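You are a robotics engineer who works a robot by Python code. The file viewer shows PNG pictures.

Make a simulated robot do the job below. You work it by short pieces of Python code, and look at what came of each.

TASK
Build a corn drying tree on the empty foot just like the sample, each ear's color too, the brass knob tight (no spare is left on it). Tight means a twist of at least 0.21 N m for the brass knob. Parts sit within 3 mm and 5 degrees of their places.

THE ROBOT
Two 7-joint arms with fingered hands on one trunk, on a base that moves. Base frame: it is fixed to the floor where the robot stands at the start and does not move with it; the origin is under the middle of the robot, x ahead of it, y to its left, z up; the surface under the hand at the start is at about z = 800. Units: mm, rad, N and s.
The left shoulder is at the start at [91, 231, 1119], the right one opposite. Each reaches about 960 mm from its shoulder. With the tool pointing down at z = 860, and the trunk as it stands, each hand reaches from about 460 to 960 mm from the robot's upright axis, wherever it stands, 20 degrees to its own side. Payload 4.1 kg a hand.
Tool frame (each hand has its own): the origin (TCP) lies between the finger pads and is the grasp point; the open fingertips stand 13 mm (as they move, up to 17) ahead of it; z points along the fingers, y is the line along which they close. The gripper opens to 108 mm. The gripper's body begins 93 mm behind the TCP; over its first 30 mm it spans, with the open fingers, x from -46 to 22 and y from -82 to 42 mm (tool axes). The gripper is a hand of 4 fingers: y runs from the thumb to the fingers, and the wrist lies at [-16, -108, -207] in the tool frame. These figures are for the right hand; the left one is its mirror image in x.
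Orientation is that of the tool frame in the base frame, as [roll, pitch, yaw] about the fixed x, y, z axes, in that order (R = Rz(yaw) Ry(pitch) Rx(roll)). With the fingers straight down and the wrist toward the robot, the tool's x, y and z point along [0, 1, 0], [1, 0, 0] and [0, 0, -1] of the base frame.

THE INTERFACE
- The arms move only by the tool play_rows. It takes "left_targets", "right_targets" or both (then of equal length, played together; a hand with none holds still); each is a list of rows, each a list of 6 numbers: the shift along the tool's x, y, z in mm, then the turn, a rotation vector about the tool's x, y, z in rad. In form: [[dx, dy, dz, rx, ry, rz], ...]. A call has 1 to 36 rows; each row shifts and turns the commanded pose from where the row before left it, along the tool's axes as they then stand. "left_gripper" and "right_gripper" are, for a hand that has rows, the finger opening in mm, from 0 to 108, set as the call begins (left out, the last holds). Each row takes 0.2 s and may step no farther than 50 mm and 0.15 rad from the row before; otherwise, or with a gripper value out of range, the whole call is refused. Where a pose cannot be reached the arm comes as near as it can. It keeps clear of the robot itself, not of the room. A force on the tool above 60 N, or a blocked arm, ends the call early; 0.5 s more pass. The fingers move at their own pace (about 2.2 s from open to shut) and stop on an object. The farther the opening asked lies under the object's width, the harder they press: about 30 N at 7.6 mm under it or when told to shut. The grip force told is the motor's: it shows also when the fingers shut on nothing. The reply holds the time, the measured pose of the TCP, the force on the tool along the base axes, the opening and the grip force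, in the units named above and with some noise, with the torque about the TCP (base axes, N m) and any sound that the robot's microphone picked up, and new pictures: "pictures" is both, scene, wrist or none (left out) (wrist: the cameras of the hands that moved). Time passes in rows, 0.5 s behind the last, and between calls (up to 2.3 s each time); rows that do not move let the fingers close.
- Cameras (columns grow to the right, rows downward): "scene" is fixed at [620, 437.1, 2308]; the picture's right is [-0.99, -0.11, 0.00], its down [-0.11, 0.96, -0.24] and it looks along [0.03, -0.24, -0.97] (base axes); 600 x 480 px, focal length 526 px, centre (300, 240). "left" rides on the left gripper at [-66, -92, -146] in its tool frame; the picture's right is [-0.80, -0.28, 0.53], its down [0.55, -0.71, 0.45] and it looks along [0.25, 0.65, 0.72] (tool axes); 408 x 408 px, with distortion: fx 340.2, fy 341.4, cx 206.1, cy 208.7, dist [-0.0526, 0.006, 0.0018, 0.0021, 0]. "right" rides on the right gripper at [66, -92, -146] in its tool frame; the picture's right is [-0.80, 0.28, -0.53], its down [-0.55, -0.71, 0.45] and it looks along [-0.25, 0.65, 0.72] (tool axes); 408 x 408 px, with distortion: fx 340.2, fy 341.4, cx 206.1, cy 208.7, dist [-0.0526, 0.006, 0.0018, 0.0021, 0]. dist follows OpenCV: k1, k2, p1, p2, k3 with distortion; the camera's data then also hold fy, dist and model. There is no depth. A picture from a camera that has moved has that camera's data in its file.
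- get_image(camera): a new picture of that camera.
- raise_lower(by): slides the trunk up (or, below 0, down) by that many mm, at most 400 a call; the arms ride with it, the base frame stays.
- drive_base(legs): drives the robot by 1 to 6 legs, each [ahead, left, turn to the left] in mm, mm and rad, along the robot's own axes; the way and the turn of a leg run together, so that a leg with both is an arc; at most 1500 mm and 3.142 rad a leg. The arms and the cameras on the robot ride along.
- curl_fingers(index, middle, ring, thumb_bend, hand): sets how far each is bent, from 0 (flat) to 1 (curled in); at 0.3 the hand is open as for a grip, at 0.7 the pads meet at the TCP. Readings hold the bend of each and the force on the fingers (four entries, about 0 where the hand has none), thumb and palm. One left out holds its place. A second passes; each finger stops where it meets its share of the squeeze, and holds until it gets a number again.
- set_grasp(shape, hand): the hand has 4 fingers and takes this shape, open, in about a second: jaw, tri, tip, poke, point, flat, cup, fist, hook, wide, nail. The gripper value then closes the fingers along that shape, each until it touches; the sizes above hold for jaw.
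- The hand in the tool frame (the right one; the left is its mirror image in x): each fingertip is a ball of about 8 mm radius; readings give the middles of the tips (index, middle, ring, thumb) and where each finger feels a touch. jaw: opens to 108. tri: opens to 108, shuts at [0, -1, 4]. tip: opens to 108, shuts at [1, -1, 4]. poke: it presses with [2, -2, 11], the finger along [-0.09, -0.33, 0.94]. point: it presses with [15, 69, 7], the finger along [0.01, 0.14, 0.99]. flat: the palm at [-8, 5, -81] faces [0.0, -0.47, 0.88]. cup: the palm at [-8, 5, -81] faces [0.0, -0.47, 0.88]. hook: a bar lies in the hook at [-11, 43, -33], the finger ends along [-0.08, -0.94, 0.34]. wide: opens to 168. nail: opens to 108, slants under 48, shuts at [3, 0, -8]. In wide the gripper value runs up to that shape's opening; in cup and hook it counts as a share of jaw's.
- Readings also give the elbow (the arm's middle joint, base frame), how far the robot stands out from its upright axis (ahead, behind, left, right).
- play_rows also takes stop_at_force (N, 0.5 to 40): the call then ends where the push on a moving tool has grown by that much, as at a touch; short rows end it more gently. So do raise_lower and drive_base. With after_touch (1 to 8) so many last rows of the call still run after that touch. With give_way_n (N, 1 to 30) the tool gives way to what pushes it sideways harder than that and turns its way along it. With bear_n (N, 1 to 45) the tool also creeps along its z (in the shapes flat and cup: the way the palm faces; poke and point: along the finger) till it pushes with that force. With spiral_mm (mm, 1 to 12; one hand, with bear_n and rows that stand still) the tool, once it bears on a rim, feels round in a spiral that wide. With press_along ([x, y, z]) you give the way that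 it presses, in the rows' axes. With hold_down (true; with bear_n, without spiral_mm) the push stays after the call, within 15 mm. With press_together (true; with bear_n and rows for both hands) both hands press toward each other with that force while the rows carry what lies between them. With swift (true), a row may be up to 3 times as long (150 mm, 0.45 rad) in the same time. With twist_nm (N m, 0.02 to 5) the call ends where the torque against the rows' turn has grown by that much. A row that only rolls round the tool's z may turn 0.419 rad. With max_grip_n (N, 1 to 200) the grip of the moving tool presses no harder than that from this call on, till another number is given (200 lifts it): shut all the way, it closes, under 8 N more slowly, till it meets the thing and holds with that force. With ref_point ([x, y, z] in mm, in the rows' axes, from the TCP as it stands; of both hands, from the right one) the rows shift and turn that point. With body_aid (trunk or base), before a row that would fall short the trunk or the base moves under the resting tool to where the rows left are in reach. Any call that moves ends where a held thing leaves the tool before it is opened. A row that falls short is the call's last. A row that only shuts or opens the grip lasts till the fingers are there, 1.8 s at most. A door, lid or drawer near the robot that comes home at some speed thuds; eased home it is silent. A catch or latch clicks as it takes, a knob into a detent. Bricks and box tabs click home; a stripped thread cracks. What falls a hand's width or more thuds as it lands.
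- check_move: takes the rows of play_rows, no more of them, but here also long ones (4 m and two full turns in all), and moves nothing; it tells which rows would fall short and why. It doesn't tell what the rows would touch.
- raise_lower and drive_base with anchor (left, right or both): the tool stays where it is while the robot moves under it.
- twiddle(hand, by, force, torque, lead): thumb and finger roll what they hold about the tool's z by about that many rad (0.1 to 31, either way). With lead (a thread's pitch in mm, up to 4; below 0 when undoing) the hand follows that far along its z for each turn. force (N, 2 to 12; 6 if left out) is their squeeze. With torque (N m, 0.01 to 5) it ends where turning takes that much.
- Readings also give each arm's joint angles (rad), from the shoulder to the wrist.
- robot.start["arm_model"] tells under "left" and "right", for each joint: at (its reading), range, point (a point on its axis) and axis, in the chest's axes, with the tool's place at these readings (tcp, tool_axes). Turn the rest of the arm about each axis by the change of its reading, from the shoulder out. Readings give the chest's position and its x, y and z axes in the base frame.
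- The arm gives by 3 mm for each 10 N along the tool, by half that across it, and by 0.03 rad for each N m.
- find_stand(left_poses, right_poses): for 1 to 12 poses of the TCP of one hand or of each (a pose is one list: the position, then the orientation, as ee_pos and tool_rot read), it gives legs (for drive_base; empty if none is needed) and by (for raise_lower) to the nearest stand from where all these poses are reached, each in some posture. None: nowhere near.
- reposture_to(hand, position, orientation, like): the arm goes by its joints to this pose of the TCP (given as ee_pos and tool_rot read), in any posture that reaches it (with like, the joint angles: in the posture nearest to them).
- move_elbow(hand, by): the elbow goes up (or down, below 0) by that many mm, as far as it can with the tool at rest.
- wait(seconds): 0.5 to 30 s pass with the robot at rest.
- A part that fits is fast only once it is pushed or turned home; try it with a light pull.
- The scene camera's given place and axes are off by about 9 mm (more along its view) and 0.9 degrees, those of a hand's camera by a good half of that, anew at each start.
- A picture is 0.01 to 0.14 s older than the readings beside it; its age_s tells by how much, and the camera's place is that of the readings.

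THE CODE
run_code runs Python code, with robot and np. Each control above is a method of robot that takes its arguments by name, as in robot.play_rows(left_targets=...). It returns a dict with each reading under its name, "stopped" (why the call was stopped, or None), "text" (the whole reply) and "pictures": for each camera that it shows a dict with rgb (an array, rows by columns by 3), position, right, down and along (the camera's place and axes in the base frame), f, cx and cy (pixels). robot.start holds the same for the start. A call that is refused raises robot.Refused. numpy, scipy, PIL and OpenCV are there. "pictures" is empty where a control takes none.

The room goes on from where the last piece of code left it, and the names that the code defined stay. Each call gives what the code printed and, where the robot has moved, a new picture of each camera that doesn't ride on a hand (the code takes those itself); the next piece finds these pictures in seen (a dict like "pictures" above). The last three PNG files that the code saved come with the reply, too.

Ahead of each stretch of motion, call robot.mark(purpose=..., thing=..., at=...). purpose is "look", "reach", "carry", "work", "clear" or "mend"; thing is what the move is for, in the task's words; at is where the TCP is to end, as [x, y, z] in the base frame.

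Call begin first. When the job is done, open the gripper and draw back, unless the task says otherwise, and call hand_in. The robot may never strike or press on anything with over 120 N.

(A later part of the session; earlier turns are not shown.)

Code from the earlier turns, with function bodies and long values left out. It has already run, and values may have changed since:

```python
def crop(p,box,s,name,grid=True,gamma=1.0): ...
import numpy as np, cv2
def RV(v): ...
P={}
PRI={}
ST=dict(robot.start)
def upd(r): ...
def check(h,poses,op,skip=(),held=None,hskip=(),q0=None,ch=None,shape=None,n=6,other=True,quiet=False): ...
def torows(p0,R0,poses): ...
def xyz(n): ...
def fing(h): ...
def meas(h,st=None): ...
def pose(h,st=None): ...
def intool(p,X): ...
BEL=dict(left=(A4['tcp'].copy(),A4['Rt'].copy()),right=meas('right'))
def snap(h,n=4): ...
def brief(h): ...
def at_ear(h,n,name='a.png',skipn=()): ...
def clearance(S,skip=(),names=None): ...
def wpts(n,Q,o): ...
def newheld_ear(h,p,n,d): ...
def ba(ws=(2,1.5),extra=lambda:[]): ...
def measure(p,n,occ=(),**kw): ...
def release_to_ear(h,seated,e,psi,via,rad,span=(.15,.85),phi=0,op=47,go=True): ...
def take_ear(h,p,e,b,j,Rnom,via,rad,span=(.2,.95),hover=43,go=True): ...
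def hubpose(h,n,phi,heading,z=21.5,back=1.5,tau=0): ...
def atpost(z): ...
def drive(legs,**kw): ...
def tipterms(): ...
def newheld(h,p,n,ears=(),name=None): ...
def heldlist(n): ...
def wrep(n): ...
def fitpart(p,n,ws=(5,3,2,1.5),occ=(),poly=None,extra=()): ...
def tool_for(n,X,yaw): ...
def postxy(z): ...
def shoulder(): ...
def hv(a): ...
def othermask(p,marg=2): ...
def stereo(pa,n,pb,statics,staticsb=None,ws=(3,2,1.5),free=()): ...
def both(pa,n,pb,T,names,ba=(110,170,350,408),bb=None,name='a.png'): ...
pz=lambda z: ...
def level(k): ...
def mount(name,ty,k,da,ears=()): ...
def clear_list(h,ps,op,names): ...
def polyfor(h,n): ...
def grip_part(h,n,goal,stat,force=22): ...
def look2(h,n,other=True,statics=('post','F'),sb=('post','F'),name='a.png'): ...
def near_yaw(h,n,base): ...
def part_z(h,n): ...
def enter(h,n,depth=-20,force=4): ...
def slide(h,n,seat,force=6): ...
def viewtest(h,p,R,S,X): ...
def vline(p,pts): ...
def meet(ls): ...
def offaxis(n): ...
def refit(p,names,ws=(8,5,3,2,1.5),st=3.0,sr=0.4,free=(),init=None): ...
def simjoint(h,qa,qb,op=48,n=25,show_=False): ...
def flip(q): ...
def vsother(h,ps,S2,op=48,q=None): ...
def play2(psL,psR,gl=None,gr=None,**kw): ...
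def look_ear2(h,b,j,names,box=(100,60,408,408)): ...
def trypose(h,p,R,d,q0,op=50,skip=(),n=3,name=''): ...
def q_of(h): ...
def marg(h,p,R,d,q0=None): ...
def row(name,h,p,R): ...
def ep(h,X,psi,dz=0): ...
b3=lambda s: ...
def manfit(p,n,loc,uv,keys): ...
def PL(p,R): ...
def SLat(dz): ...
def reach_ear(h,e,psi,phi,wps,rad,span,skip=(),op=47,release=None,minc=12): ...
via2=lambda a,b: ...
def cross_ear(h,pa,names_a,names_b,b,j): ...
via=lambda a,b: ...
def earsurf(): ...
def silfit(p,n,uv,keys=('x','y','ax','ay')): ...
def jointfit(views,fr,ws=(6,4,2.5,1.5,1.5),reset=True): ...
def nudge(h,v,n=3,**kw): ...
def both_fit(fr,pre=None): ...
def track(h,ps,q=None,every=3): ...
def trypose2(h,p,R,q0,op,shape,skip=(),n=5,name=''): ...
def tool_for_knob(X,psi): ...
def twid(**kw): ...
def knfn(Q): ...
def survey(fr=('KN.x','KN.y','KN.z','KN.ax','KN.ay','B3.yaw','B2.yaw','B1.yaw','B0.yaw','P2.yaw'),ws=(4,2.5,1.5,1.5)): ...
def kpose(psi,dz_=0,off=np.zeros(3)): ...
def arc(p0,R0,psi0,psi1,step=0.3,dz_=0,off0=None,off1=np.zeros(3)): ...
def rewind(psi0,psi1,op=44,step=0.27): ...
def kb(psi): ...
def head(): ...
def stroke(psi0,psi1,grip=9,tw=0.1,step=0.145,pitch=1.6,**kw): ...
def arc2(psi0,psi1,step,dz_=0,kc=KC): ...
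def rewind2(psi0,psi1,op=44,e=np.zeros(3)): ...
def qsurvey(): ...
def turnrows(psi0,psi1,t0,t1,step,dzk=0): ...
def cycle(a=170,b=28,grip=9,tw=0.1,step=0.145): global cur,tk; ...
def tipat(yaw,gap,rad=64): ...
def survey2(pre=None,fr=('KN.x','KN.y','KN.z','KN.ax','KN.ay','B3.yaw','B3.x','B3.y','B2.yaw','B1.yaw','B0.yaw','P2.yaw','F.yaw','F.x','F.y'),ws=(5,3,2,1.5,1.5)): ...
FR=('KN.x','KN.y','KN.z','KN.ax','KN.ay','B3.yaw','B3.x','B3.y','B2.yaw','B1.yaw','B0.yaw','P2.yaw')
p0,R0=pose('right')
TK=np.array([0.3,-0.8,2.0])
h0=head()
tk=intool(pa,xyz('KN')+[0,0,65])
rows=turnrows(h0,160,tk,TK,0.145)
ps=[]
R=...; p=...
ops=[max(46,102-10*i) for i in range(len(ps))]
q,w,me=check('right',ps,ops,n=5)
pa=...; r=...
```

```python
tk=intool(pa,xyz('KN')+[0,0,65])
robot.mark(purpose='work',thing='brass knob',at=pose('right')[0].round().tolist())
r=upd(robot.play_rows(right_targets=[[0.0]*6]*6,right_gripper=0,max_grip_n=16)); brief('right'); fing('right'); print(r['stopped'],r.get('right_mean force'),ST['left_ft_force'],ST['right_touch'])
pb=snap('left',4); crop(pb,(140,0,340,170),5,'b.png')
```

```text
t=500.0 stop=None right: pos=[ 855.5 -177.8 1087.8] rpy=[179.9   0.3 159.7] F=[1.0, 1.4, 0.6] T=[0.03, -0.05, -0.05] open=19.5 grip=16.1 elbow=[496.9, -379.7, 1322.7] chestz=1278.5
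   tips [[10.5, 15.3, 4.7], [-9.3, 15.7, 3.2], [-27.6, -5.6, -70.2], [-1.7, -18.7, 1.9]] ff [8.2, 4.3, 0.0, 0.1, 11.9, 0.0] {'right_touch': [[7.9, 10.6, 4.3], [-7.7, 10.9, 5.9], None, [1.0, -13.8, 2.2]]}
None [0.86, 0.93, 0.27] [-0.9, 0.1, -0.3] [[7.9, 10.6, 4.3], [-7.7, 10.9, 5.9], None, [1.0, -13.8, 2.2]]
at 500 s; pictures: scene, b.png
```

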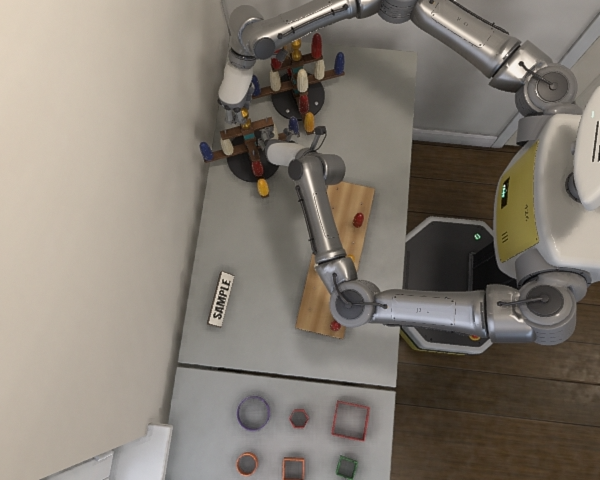

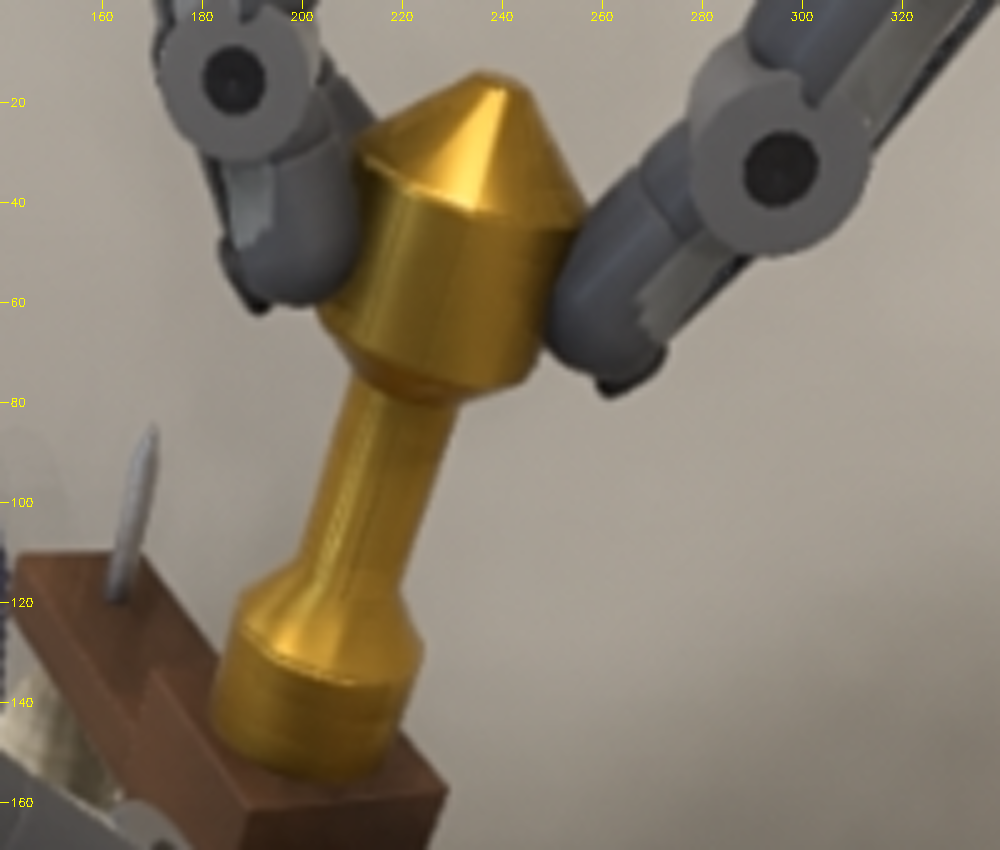

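```python
def tighten(deg,lim):
    h0=head(); rows=turnrows(h0,h0-deg,tk,tk,0.06,-0.002*deg)
    r=upd(robot.play_rows(right_targets=rows,twist_nm=lim)); brief('right'); fing('right')
    print('   turned %.1f'%(h0-head()),r['stopped'],'| left F',ST['left_ft_force'],ST['left_finger forces'],[l for l in r['text'].split('\n') if not l.startswith(('left','right','chest','stands','robot x','trunk','time','stopped'))])
    BEL['right']=(meas('right')[0]+kb(head()),meas('right')[1]); return r
r=tighten(35,0.32)
pb=snap('left',4); crop(pb,(140,0,340,270),4,'b.png')
```

```text
t=504.1 stop=None right: pos=[ 855.4 -177.2 1087.7] rpy=[179.5   0.5 125.3] F=[-2.7, 3.1, 0.5] T=[0.02, 0.01, 0.14] open=18.9 grip=16.1 elbow=[474.1, -415.0, 1364.7] chestz=1277.6
   tips [[10.0, 14.2, 4.0], [-8.6, 15.6, 3.5], [-27.1, -4.2, -71.1], [-1.7, -18.7, 1.9]] ff [12.6, 5.5, 0.0, 0.1, 12.4, 0.1] {'left_touch': [[-14.3, 19.6, 13.3], None, None, None], 'right_touch': [[8.1, 10.6, 3.8], [-7.7, 12.2, 5.5], None, [0.2, -14.1, 2.4]]}
   turned 34.4 None | left F [-1.2, 1.0, 0.2] [2.0, 0.0, 0.0, 0.0, 0.0, 0.0] []
at 504 s; pictures: scene, b.png
```

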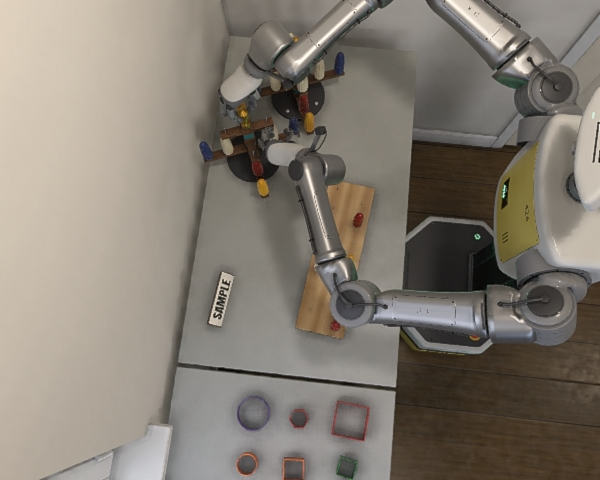

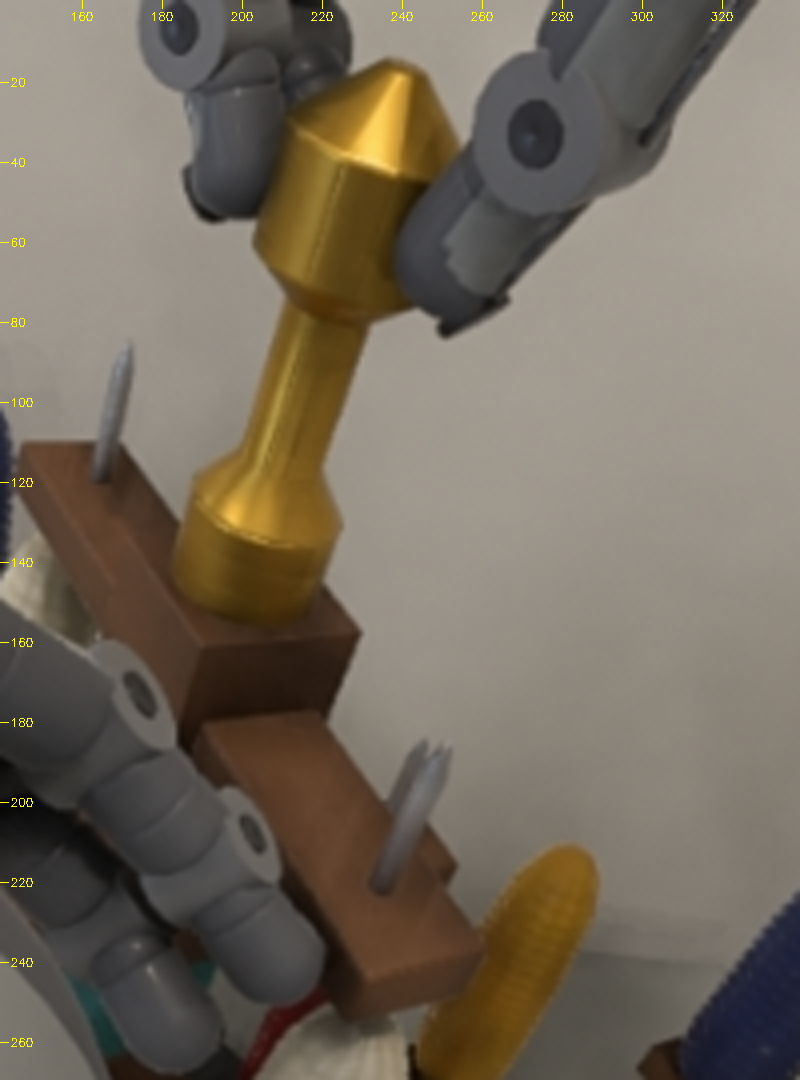

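```python
def tighten(deg,lim):
    h0=head(); F_=np.array(ST['right_ft_force']); d_=np.r_[np.clip(F_[:2]*0.35,-1.5,1.5),0]
    rows=np.array(turnrows(h0,h0-deg,tk,tk,0.06,-0.002*deg)); R=meas('right')[1]
    for i in range(len(rows)):
        if i<4: rows[i,:3]+=R.T@d_/4
        R=R@RV(rows[i,3:])
    r=upd(robot.play_rows(right_targets=rows.tolist(),twist_nm=lim)); brief('right'); fing('right')
    print('   turned %.1f'%(h0-head()),r['stopped'],'| left F',ST['left_ft_force'],ST['left_finger forces'],[l for l in r['text'].split('\n') if not l.startswith(('left','right','chest','stands','robot x','trunk','time','stopped'))])
    BEL['right']=(meas('right')[0]+kb(head()),meas('right')[1]); return r
r=tighten(45,0.19)
pb=snap('left',4); crop(pb,(140,0,340,270),4,'b.png')
```

```text
t=507.6 stop=None right: pos=[ 854.9 -174.4 1089.6] rpy=[179.6   0.2  80.3] F=[3.1, 8.9, -0.1] T=[-0.02, -0.07, 0.18] open=19.3 grip=15.9 elbow=[485.8, -393.0, 1372.3] chestz=1276.6
   tips [[8.2, 9.8, 3.1], [-8.8, 17.9, 4.8], [-27.1, -4.2, -71.1], [-0.1, -17.5, 1.8]] ff [9.3, 9.5, 0.0, 0.0, 9.5, 0.0] {'left_touch': [[-14.2, 19.8, 13.0], None, None, None], 'right_touch': [[4.7, 7.3, 3.2], [-9.2, 13.7, 5.0], None, [-2.3, -12.4, 2.5]]}
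   turned 45.0 None | left F [-0.1, 0.7, 0.9] [0.4, 0.0, 0.0, 0.0, 0.1, 0.1] []
at 508 s; pictures: scene, b.png
```

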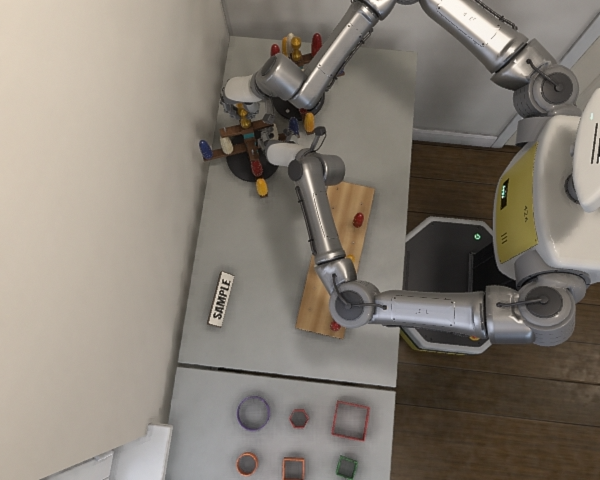

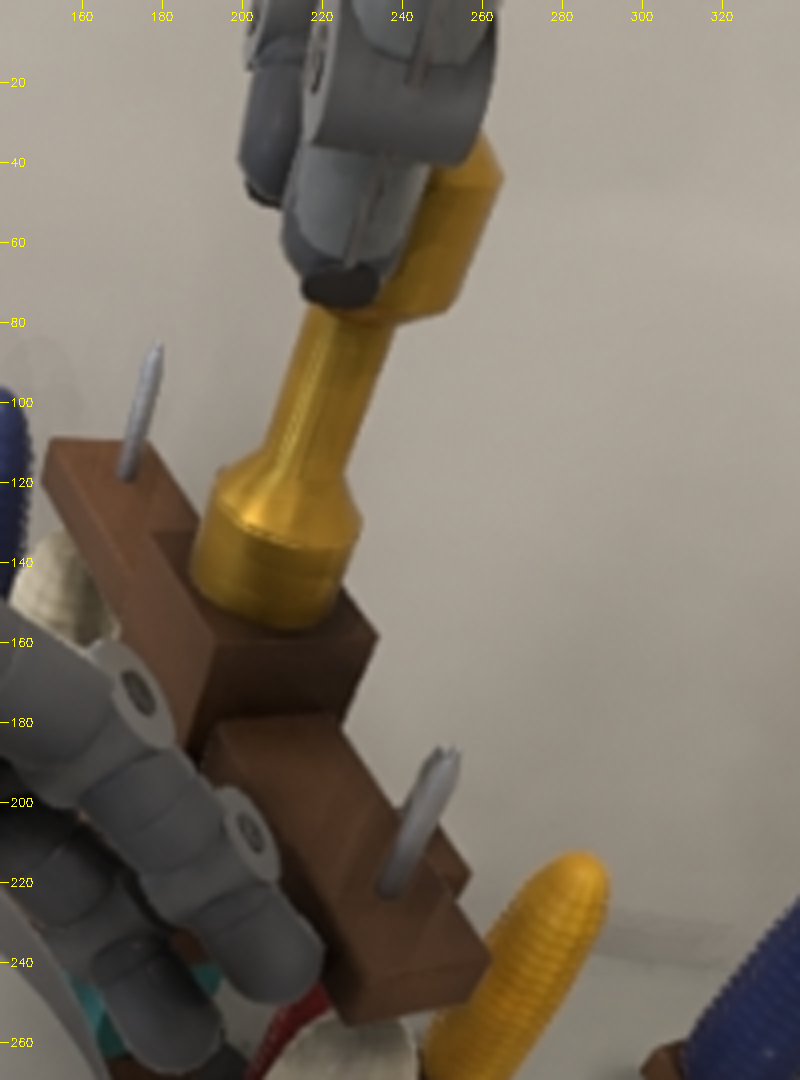

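```python
Pold=dict(P)
pa,pb=survey2(fr=FR+('F.x','F.y'),ws=(7,5,3,2,1.5))
pr=snap('right',3); crop(pr,(120,200,300,380),5,'c.png')
```

```text
i174: tx=1.56(0.30) ty=0.39(0.19) tz=-0.95(0.18) rx=-0.33(0.03) ry=0.01(0.05) rz=0.00(0.08)
i175: tx=0.57(0.26) ty=2.07(0.17) tz=-0.54(0.11) rx=-0.33(0.03) ry=0.28(0.03) rz=-0.05(0.08)
KN: x=-0.62(0.18) y=-0.02(0.11) z=0.33(0.16) ax=0.93(0.15) ay=-0.09(0.31)
B3: yaw=-2.01(0.11) x=0.22(0.11) y=-0.61(0.07)
B2: yaw=-2.30(0.15)
B1: yaw=-0.82(0.08)
B0: yaw=-0.94(0.09)
P2: yaw=-1.52(0.80)
F: x=853.74(0.25) y=-180.34(0.11)
rms 0.54 1201
knob head in tool [-4.93 -1.41  2.05] | abs yaws [np.float64(-0.94), np.float64(-0.82), np.float64(-2.3), np.float64(-2.01)]
at 508 s; pictures: a.png, b.png, c.png
```

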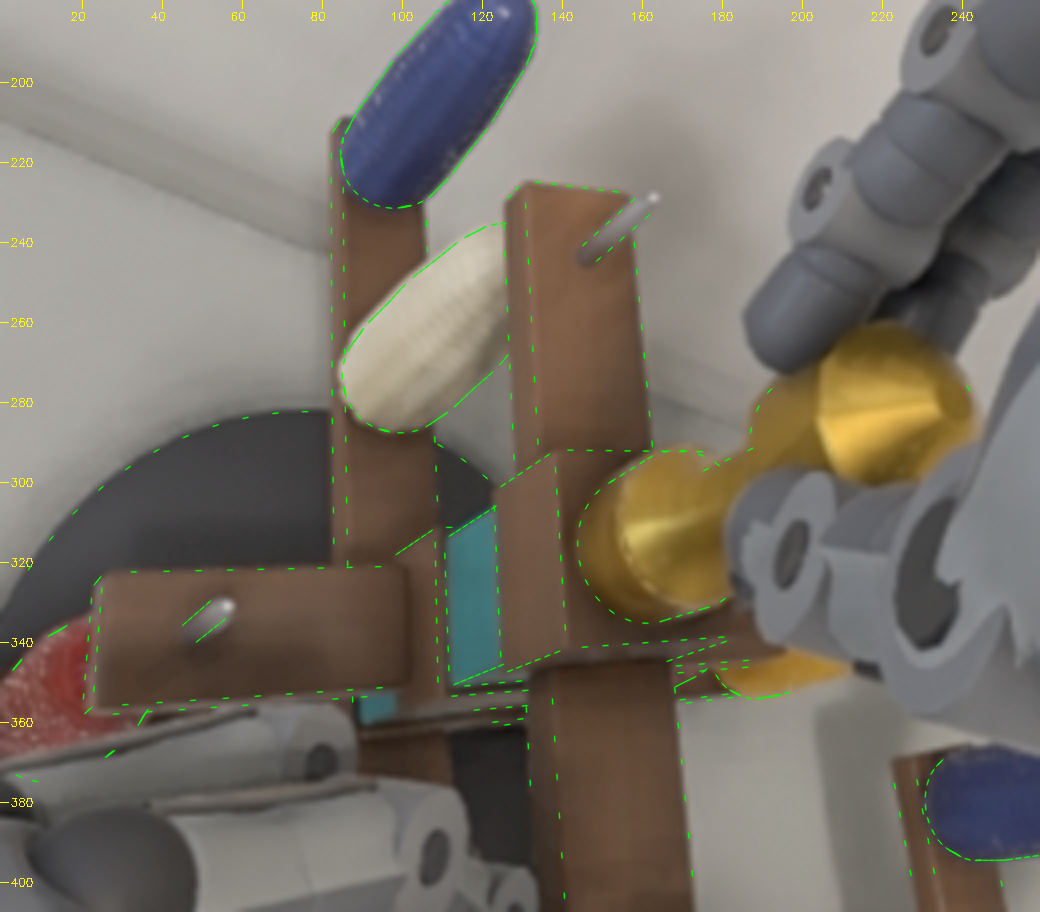

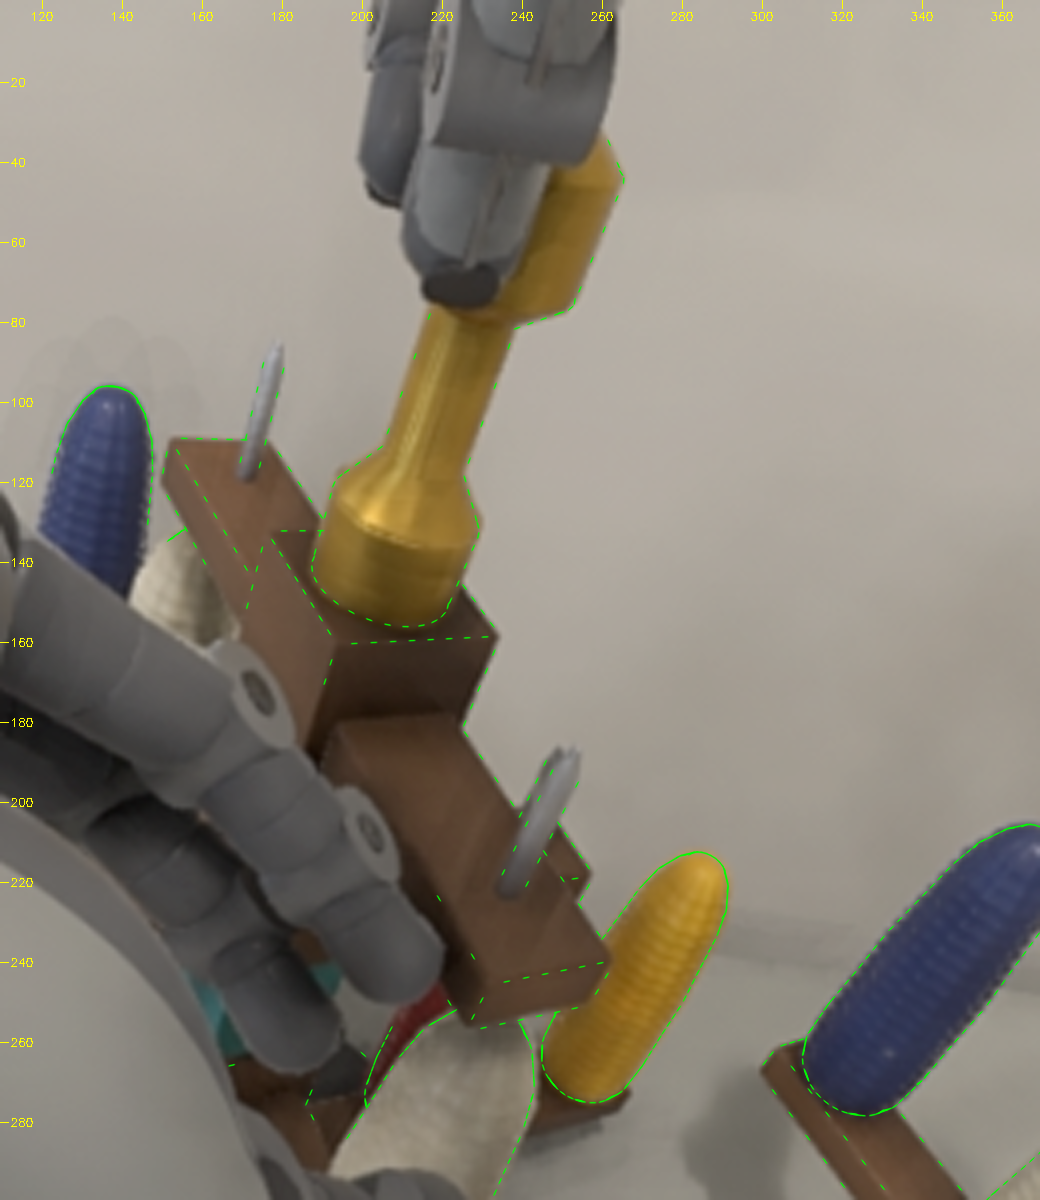

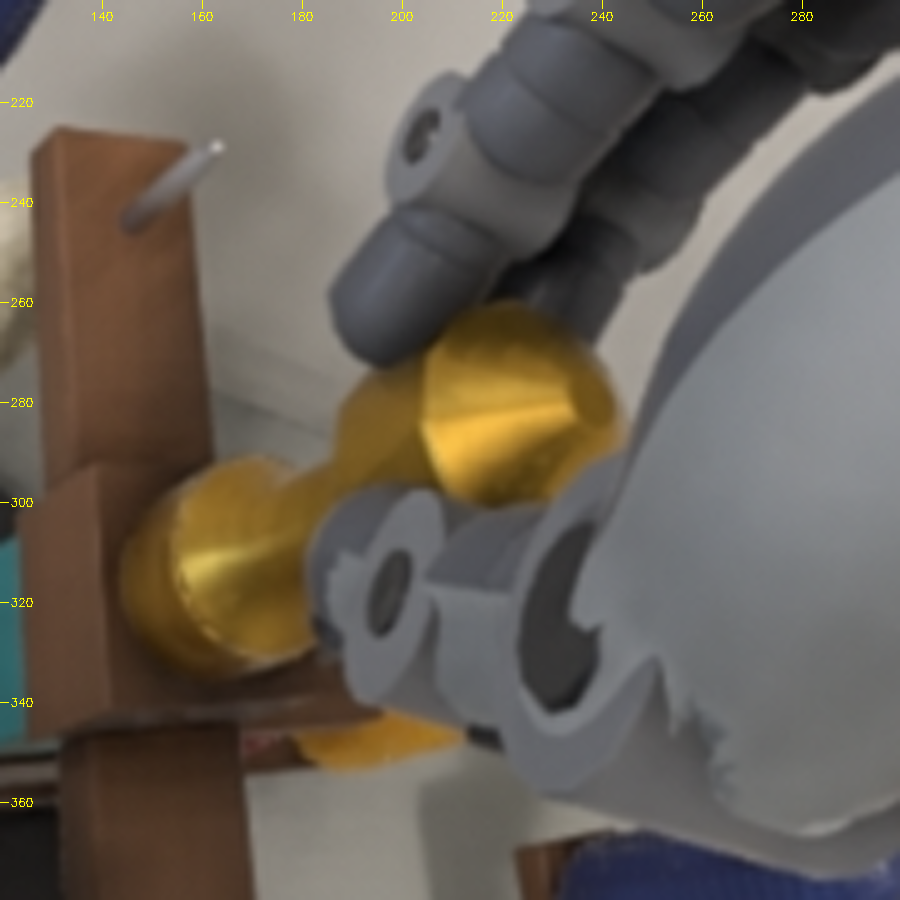

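```python
h0=head(); tk=intool(pa,xyz('KN')+[0,0,65])+np.array([3.5,1.0,0]); TK=np.array([1.3,-1.3,1.0])
robot.mark(purpose='mend',thing='brass knob',at=pose('right')[0].round().tolist())
r=upd(robot.play_rows(right_targets=[[0.0]*6]*3+turnrows(h0,150,tk,TK,0.2),right_gripper=44)); brief('right'); fing('right'); print(ST['left_ft_force'],ST['left_finger forces'])
BEL['right']=(meas('right')[0]+kb(head()),meas('right')[1]); pa,pb=survey2({'F.x':853,'F.y':-179.4,'KN.ax':0},fr=FR+('F.x','F.y'))
```

```text
t=512.5 stop=None right: pos=[ 853.4 -181.5 1087.4] rpy=[179.9   0.3 149.7] F=[0.6, 0.0, 0.4] T=[0.01, -0.02, 0.0] open=43.9 grip=0.0 elbow=[486.1, -397.1, 1337.5] chestz=1277.2
   tips [[9.1, 29.1, 4.3], [-10.3, 29.8, 4.3], [-26.9, -6.8, -60.5], [-3.2, -29.6, 2.8]] ff [0.0, 0.0, 0.0, 0.1, 0.0, 0.0] {'left_touch': [[-14.5, 20.0, 13.4], None, None, None]}
[-0.3, 2.8, 1.0] [2.6, 0.0, 0.0, 0.1, 0.0, 0.1]
i177: tx=1.30(0.32) ty=1.38(0.20) tz=-2.74(0.24) rx=-0.33(0.04) ry=-0.13(0.05) rz=0.09(0.09)
i178: tx=-1.25(0.27) ty=-1.36(0.18) tz=0.87(0.11) rx=0.37(0.03) ry=-0.06(0.03) rz=0.19(0.08)
KN: x=-0.61(0.17) y=0.08(0.10) z=0.69(0.11) ax=-0.05(0.08) ay=-0.97(0.16)
B3: yaw=-0.05(0.11) x=0.70(0.10) y=0.02(0.08)
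B2: yaw=-0.68(0.14)
B1: yaw=-0.34(0.08)
B0: yaw=-0.78(0.09)
P2: yaw=-4.89(0.86)
F: x=853.89(0.27) y=-179.76(0.12)
rms 0.54 1030
knob head in tool [ 1.56 -0.2  -1.98] | abs yaws [np.float64(-0.78), np.float64(-0.34), np.float64(-0.68), np.float64(-0.05)]
at 513 s; pictures: scene, a.png, b.png
```

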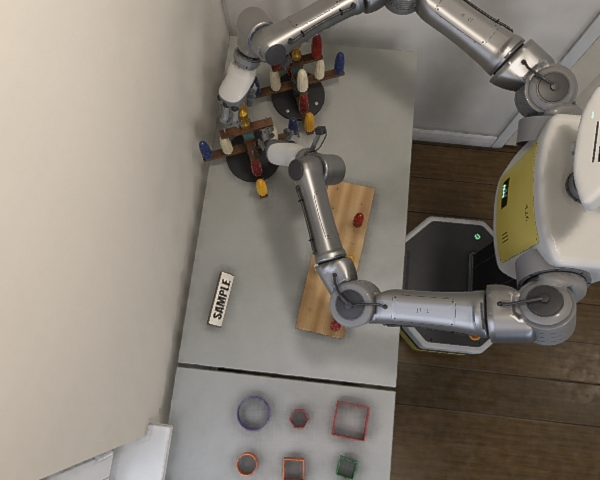

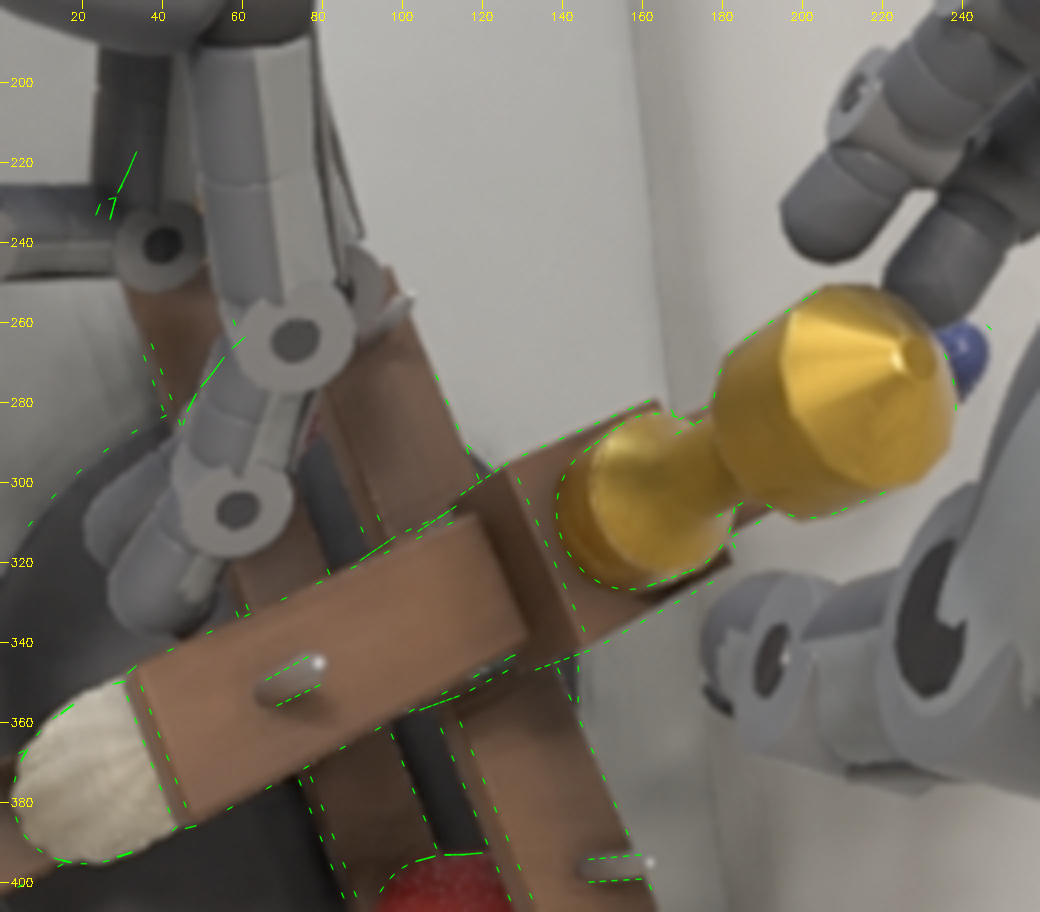

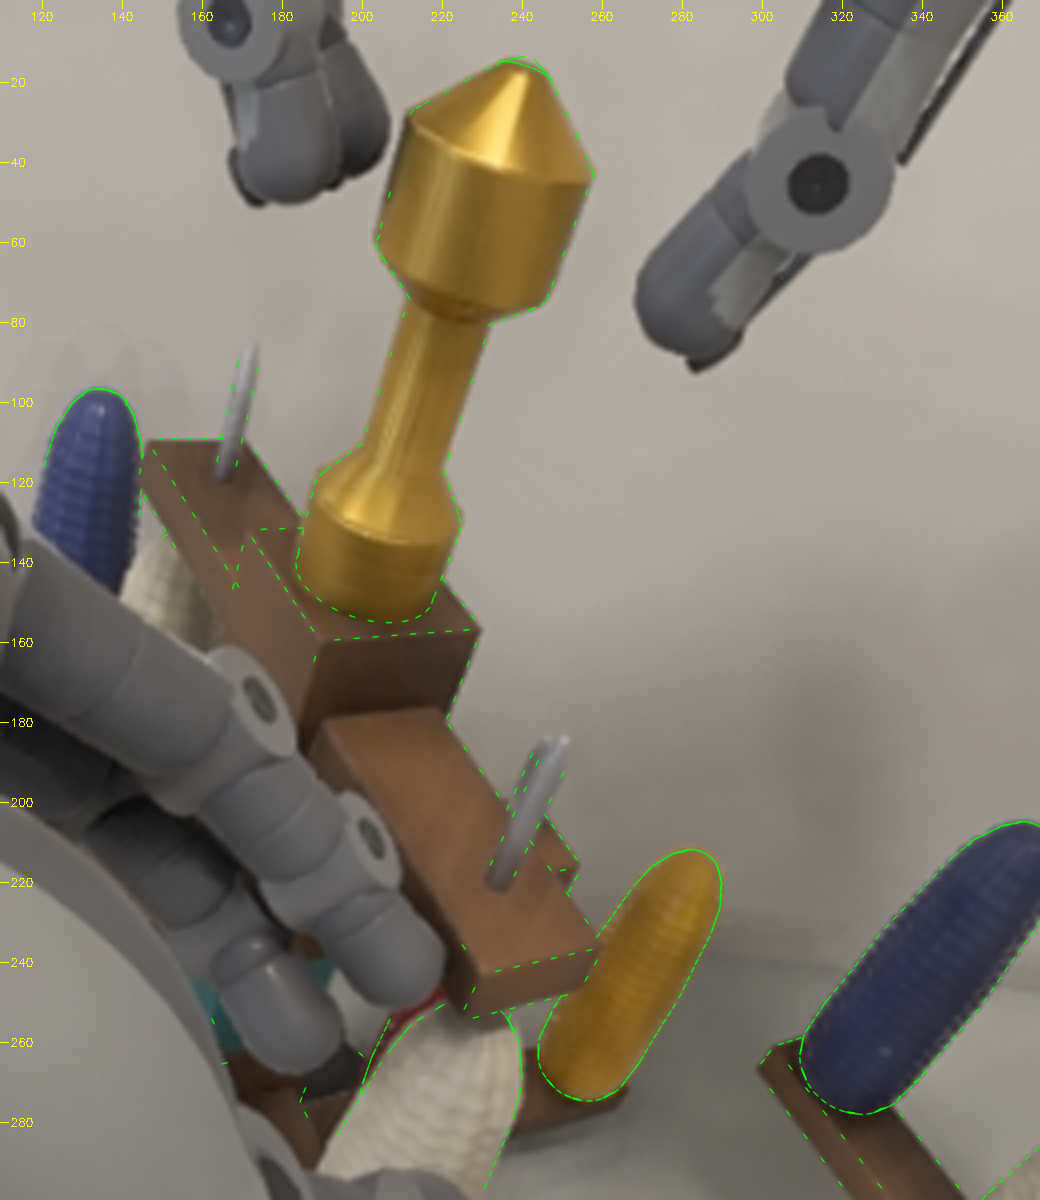

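```python
tk=intool(pa,xyz('KN')+[0,0,65])+np.array([0,-0.5,2.0]); R_=pose('right')[1]
robot.mark(purpose='work',thing='brass knob',at=pose('right')[0].round().tolist())
r=upd(robot.play_rows(right_targets=[[0,0.5,-2.0,0,0,0]]+[[0.0]*6]*7,right_gripper=0,max_grip_n=26)); brief('right'); fing('right'); print(r['stopped'],r.get('right_mean force'),ST['left_ft_force'])
pb=snap('left',4); crop(pb,(140,0,340,170),5,'b.png')
```

```text
t=514.6 stop=None right: pos=[ 856.  -178.3 1093.1] rpy=[179.7   0.4 149.7] F=[3.4, 2.2, 6.1] T=[0.02, 0.01, -0.07] open=0.0 grip=0.1 elbow=[486.2, -397.0, 1338.7] chestz=1276.3
   tips [[12.5, 17.3, 6.7], [-10.4, 17.8, 8.2], [-26.9, -6.8, -60.5], [-1.3, -21.5, 7.4]] ff [0.0, 0.0, 0.0, 0.0, 0.1, 0.1] {'left_touch': [[-14.1, 21.3, 13.2], None, None, None]}
None [1.33, 0.45, 2.72] [-0.8, 1.5, 0.3]
at 515 s; pictures: scene, b.png
```

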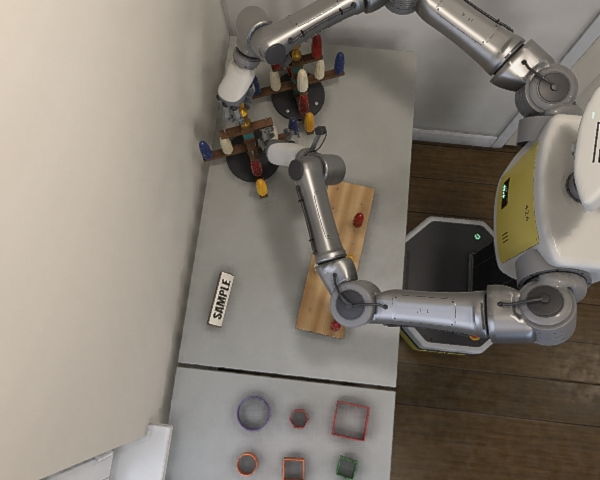

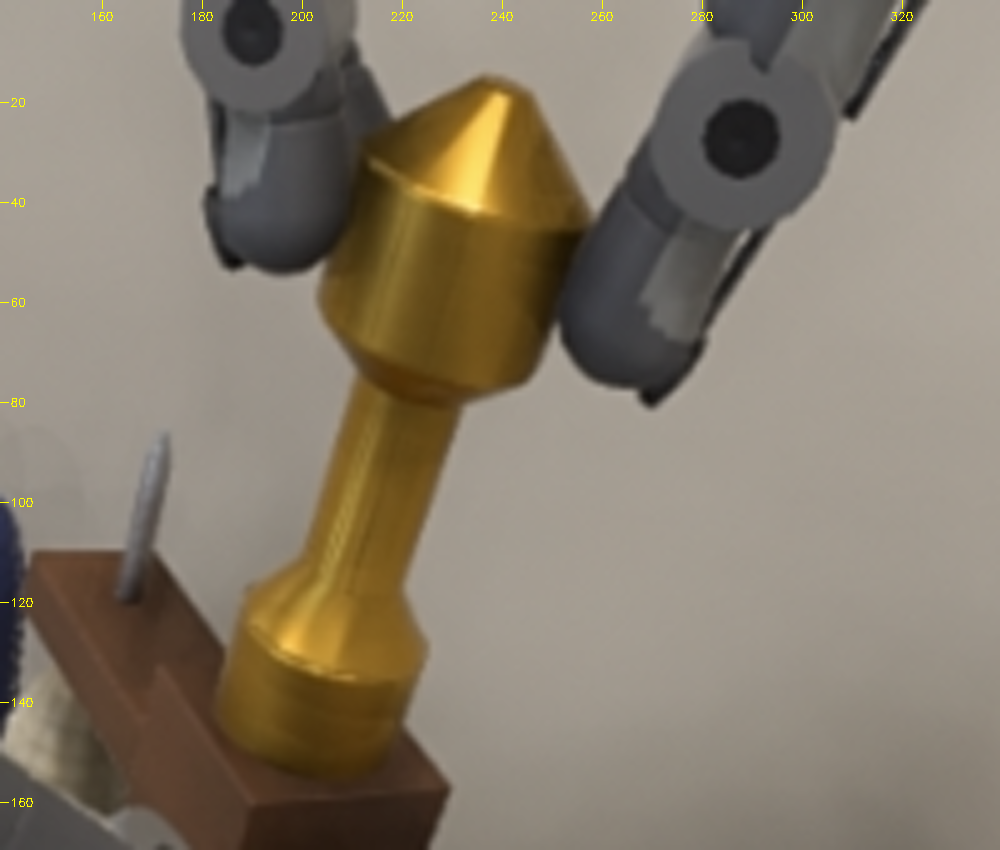

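```python
r=upd(robot.wait(seconds=0.5)); brief('right'); fing('right'); print(r.get('right_mean force'),ST['right_bend'],ST['left_ft_force'])
print([l for l in r['text'].split('\n') if l.startswith('right')])
pb=snap('left',4); crop(pb,(140,0,340,170),5,'b.png'); pr=snap('right',3); crop(pr,(120,180,320,380),5,'c.png')
```

```text
t=515.1 stop=None right: pos=[ 856.2 -178.  1093. ] rpy=[179.5   0.5 149.7] F=[4.0, 1.8, 6.1] T=[0.06, 0.02, 0.03] open=0.0 grip=26.1 elbow=[486.2, -397.0, 1338.7] chestz=1276.3
   tips [[13.1, 15.4, 6.8], [-9.2, 18.6, 8.0], [-26.9, -6.8, -60.5], [-1.6, -21.7, 6.3]] ff [0.0, 0.1, 0.1, 0.0, 0.0, 0.0] {'left_touch': [[-14.3, 20.6, 13.5], None, None, None]}
[3.72, 3.12, 6.22] [0.58, 0.6, 0.95, 0.7] [-0.7, 1.9, -0.1]
['right_ee_pos: [856.2, -178.0, 1093.0]', 'right_tool_rot: [3.133, 0.008, 2.613]', 'right_ft_force: [4.0, 1.8, 6.1]', 'right_mean force: [3.72, 3.12, 6.22]', 'right_wrist_torque: [0.06, 0.02, 0.03]', 'right_opening: 0.0', 'right_grasp_force: 26.1', 'right_shape: tri', 'right_bend: [0.58, 0.6, 0.95, 0.7]', 'right_finger forces: [0.0, 0.1, 0.1, 0.0, 0.0, 0.0]', 'right_fingertips: [[13.1, 15.4, 6.8], [-9.2, 18.6, 8.0], [-26.9, -6.8, -60.5], [-1.6, -21.7, 6.3]]', 'right_joint angles: [1.477, 0.983, -1.37, 1.316, 2.007, -0.918, -0.529]', 'right_elbow: [486.2, -397.0, 1338.7]']
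at 515 s; pictures: scene, b.png, c.png
```

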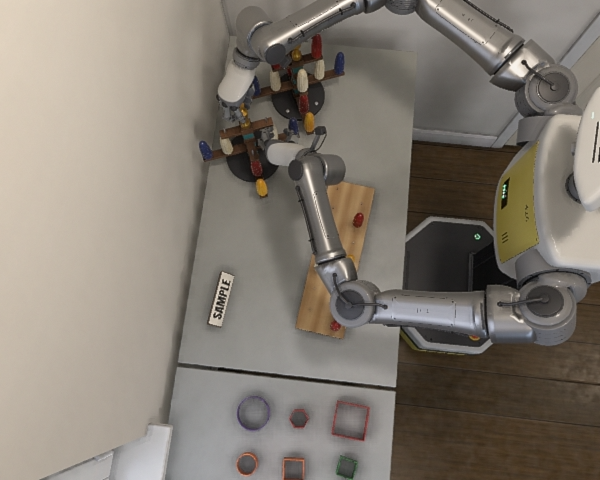

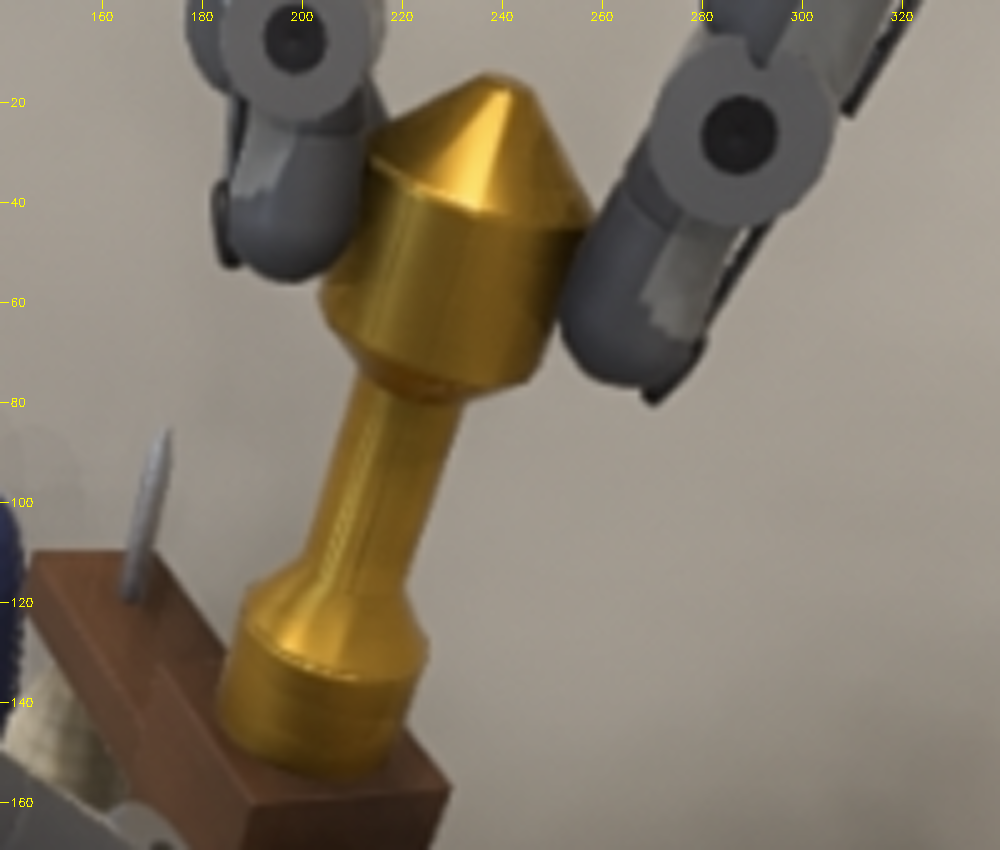

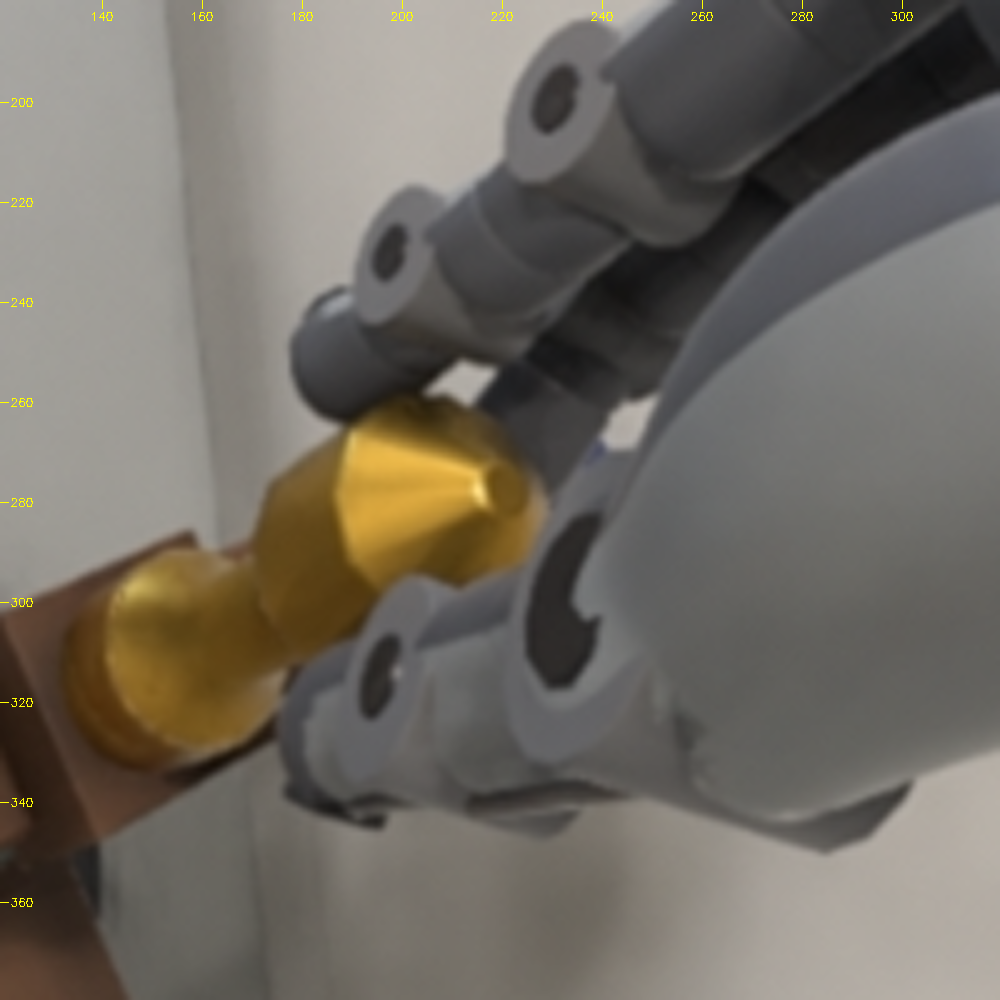

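```python
tk=np.array([1.5,-1.5,3.0]); ST['right_ft_force']=ST['right_mean force']
r=tighten(20,0.32)
pb=snap('left',4); crop(pb,(140,0,340,170),5,'b.png'); pr=snap('right',3); crop(pr,(120,180,320,380),5,'c.png')
```

```text
t=517.0 stop=None right: pos=[ 852.8 -177.  1096.2] rpy=[179.3   0.3 130.1] F=[-13.2, 2.8, 12.8] T=[0.06, 0.06, 0.09] open=0.0 grip=25.9 elbow=[474.0, -407.1, 1368.8] chestz=1275.3
   tips [[11.2, 1.0, 4.7], [-6.6, 17.1, 7.5], [-27.5, -4.9, -71.0], [0.9, -14.6, 4.6]] ff [22.6, 20.1, 0.0, 0.0, 30.7, 0.0] {'right_touch': [[9.1, 3.3, 7.0], [-4.6, 15.1, 9.5], None, [-1.0, -11.0, 4.2]]}
   turned 19.7 None | left F [0.5, 0.2, 1.0] [0.2, 0.0, 0.0, 0.0, 0.1, 0.0] []
at 517 s; pictures: scene, b.png, c.png
```

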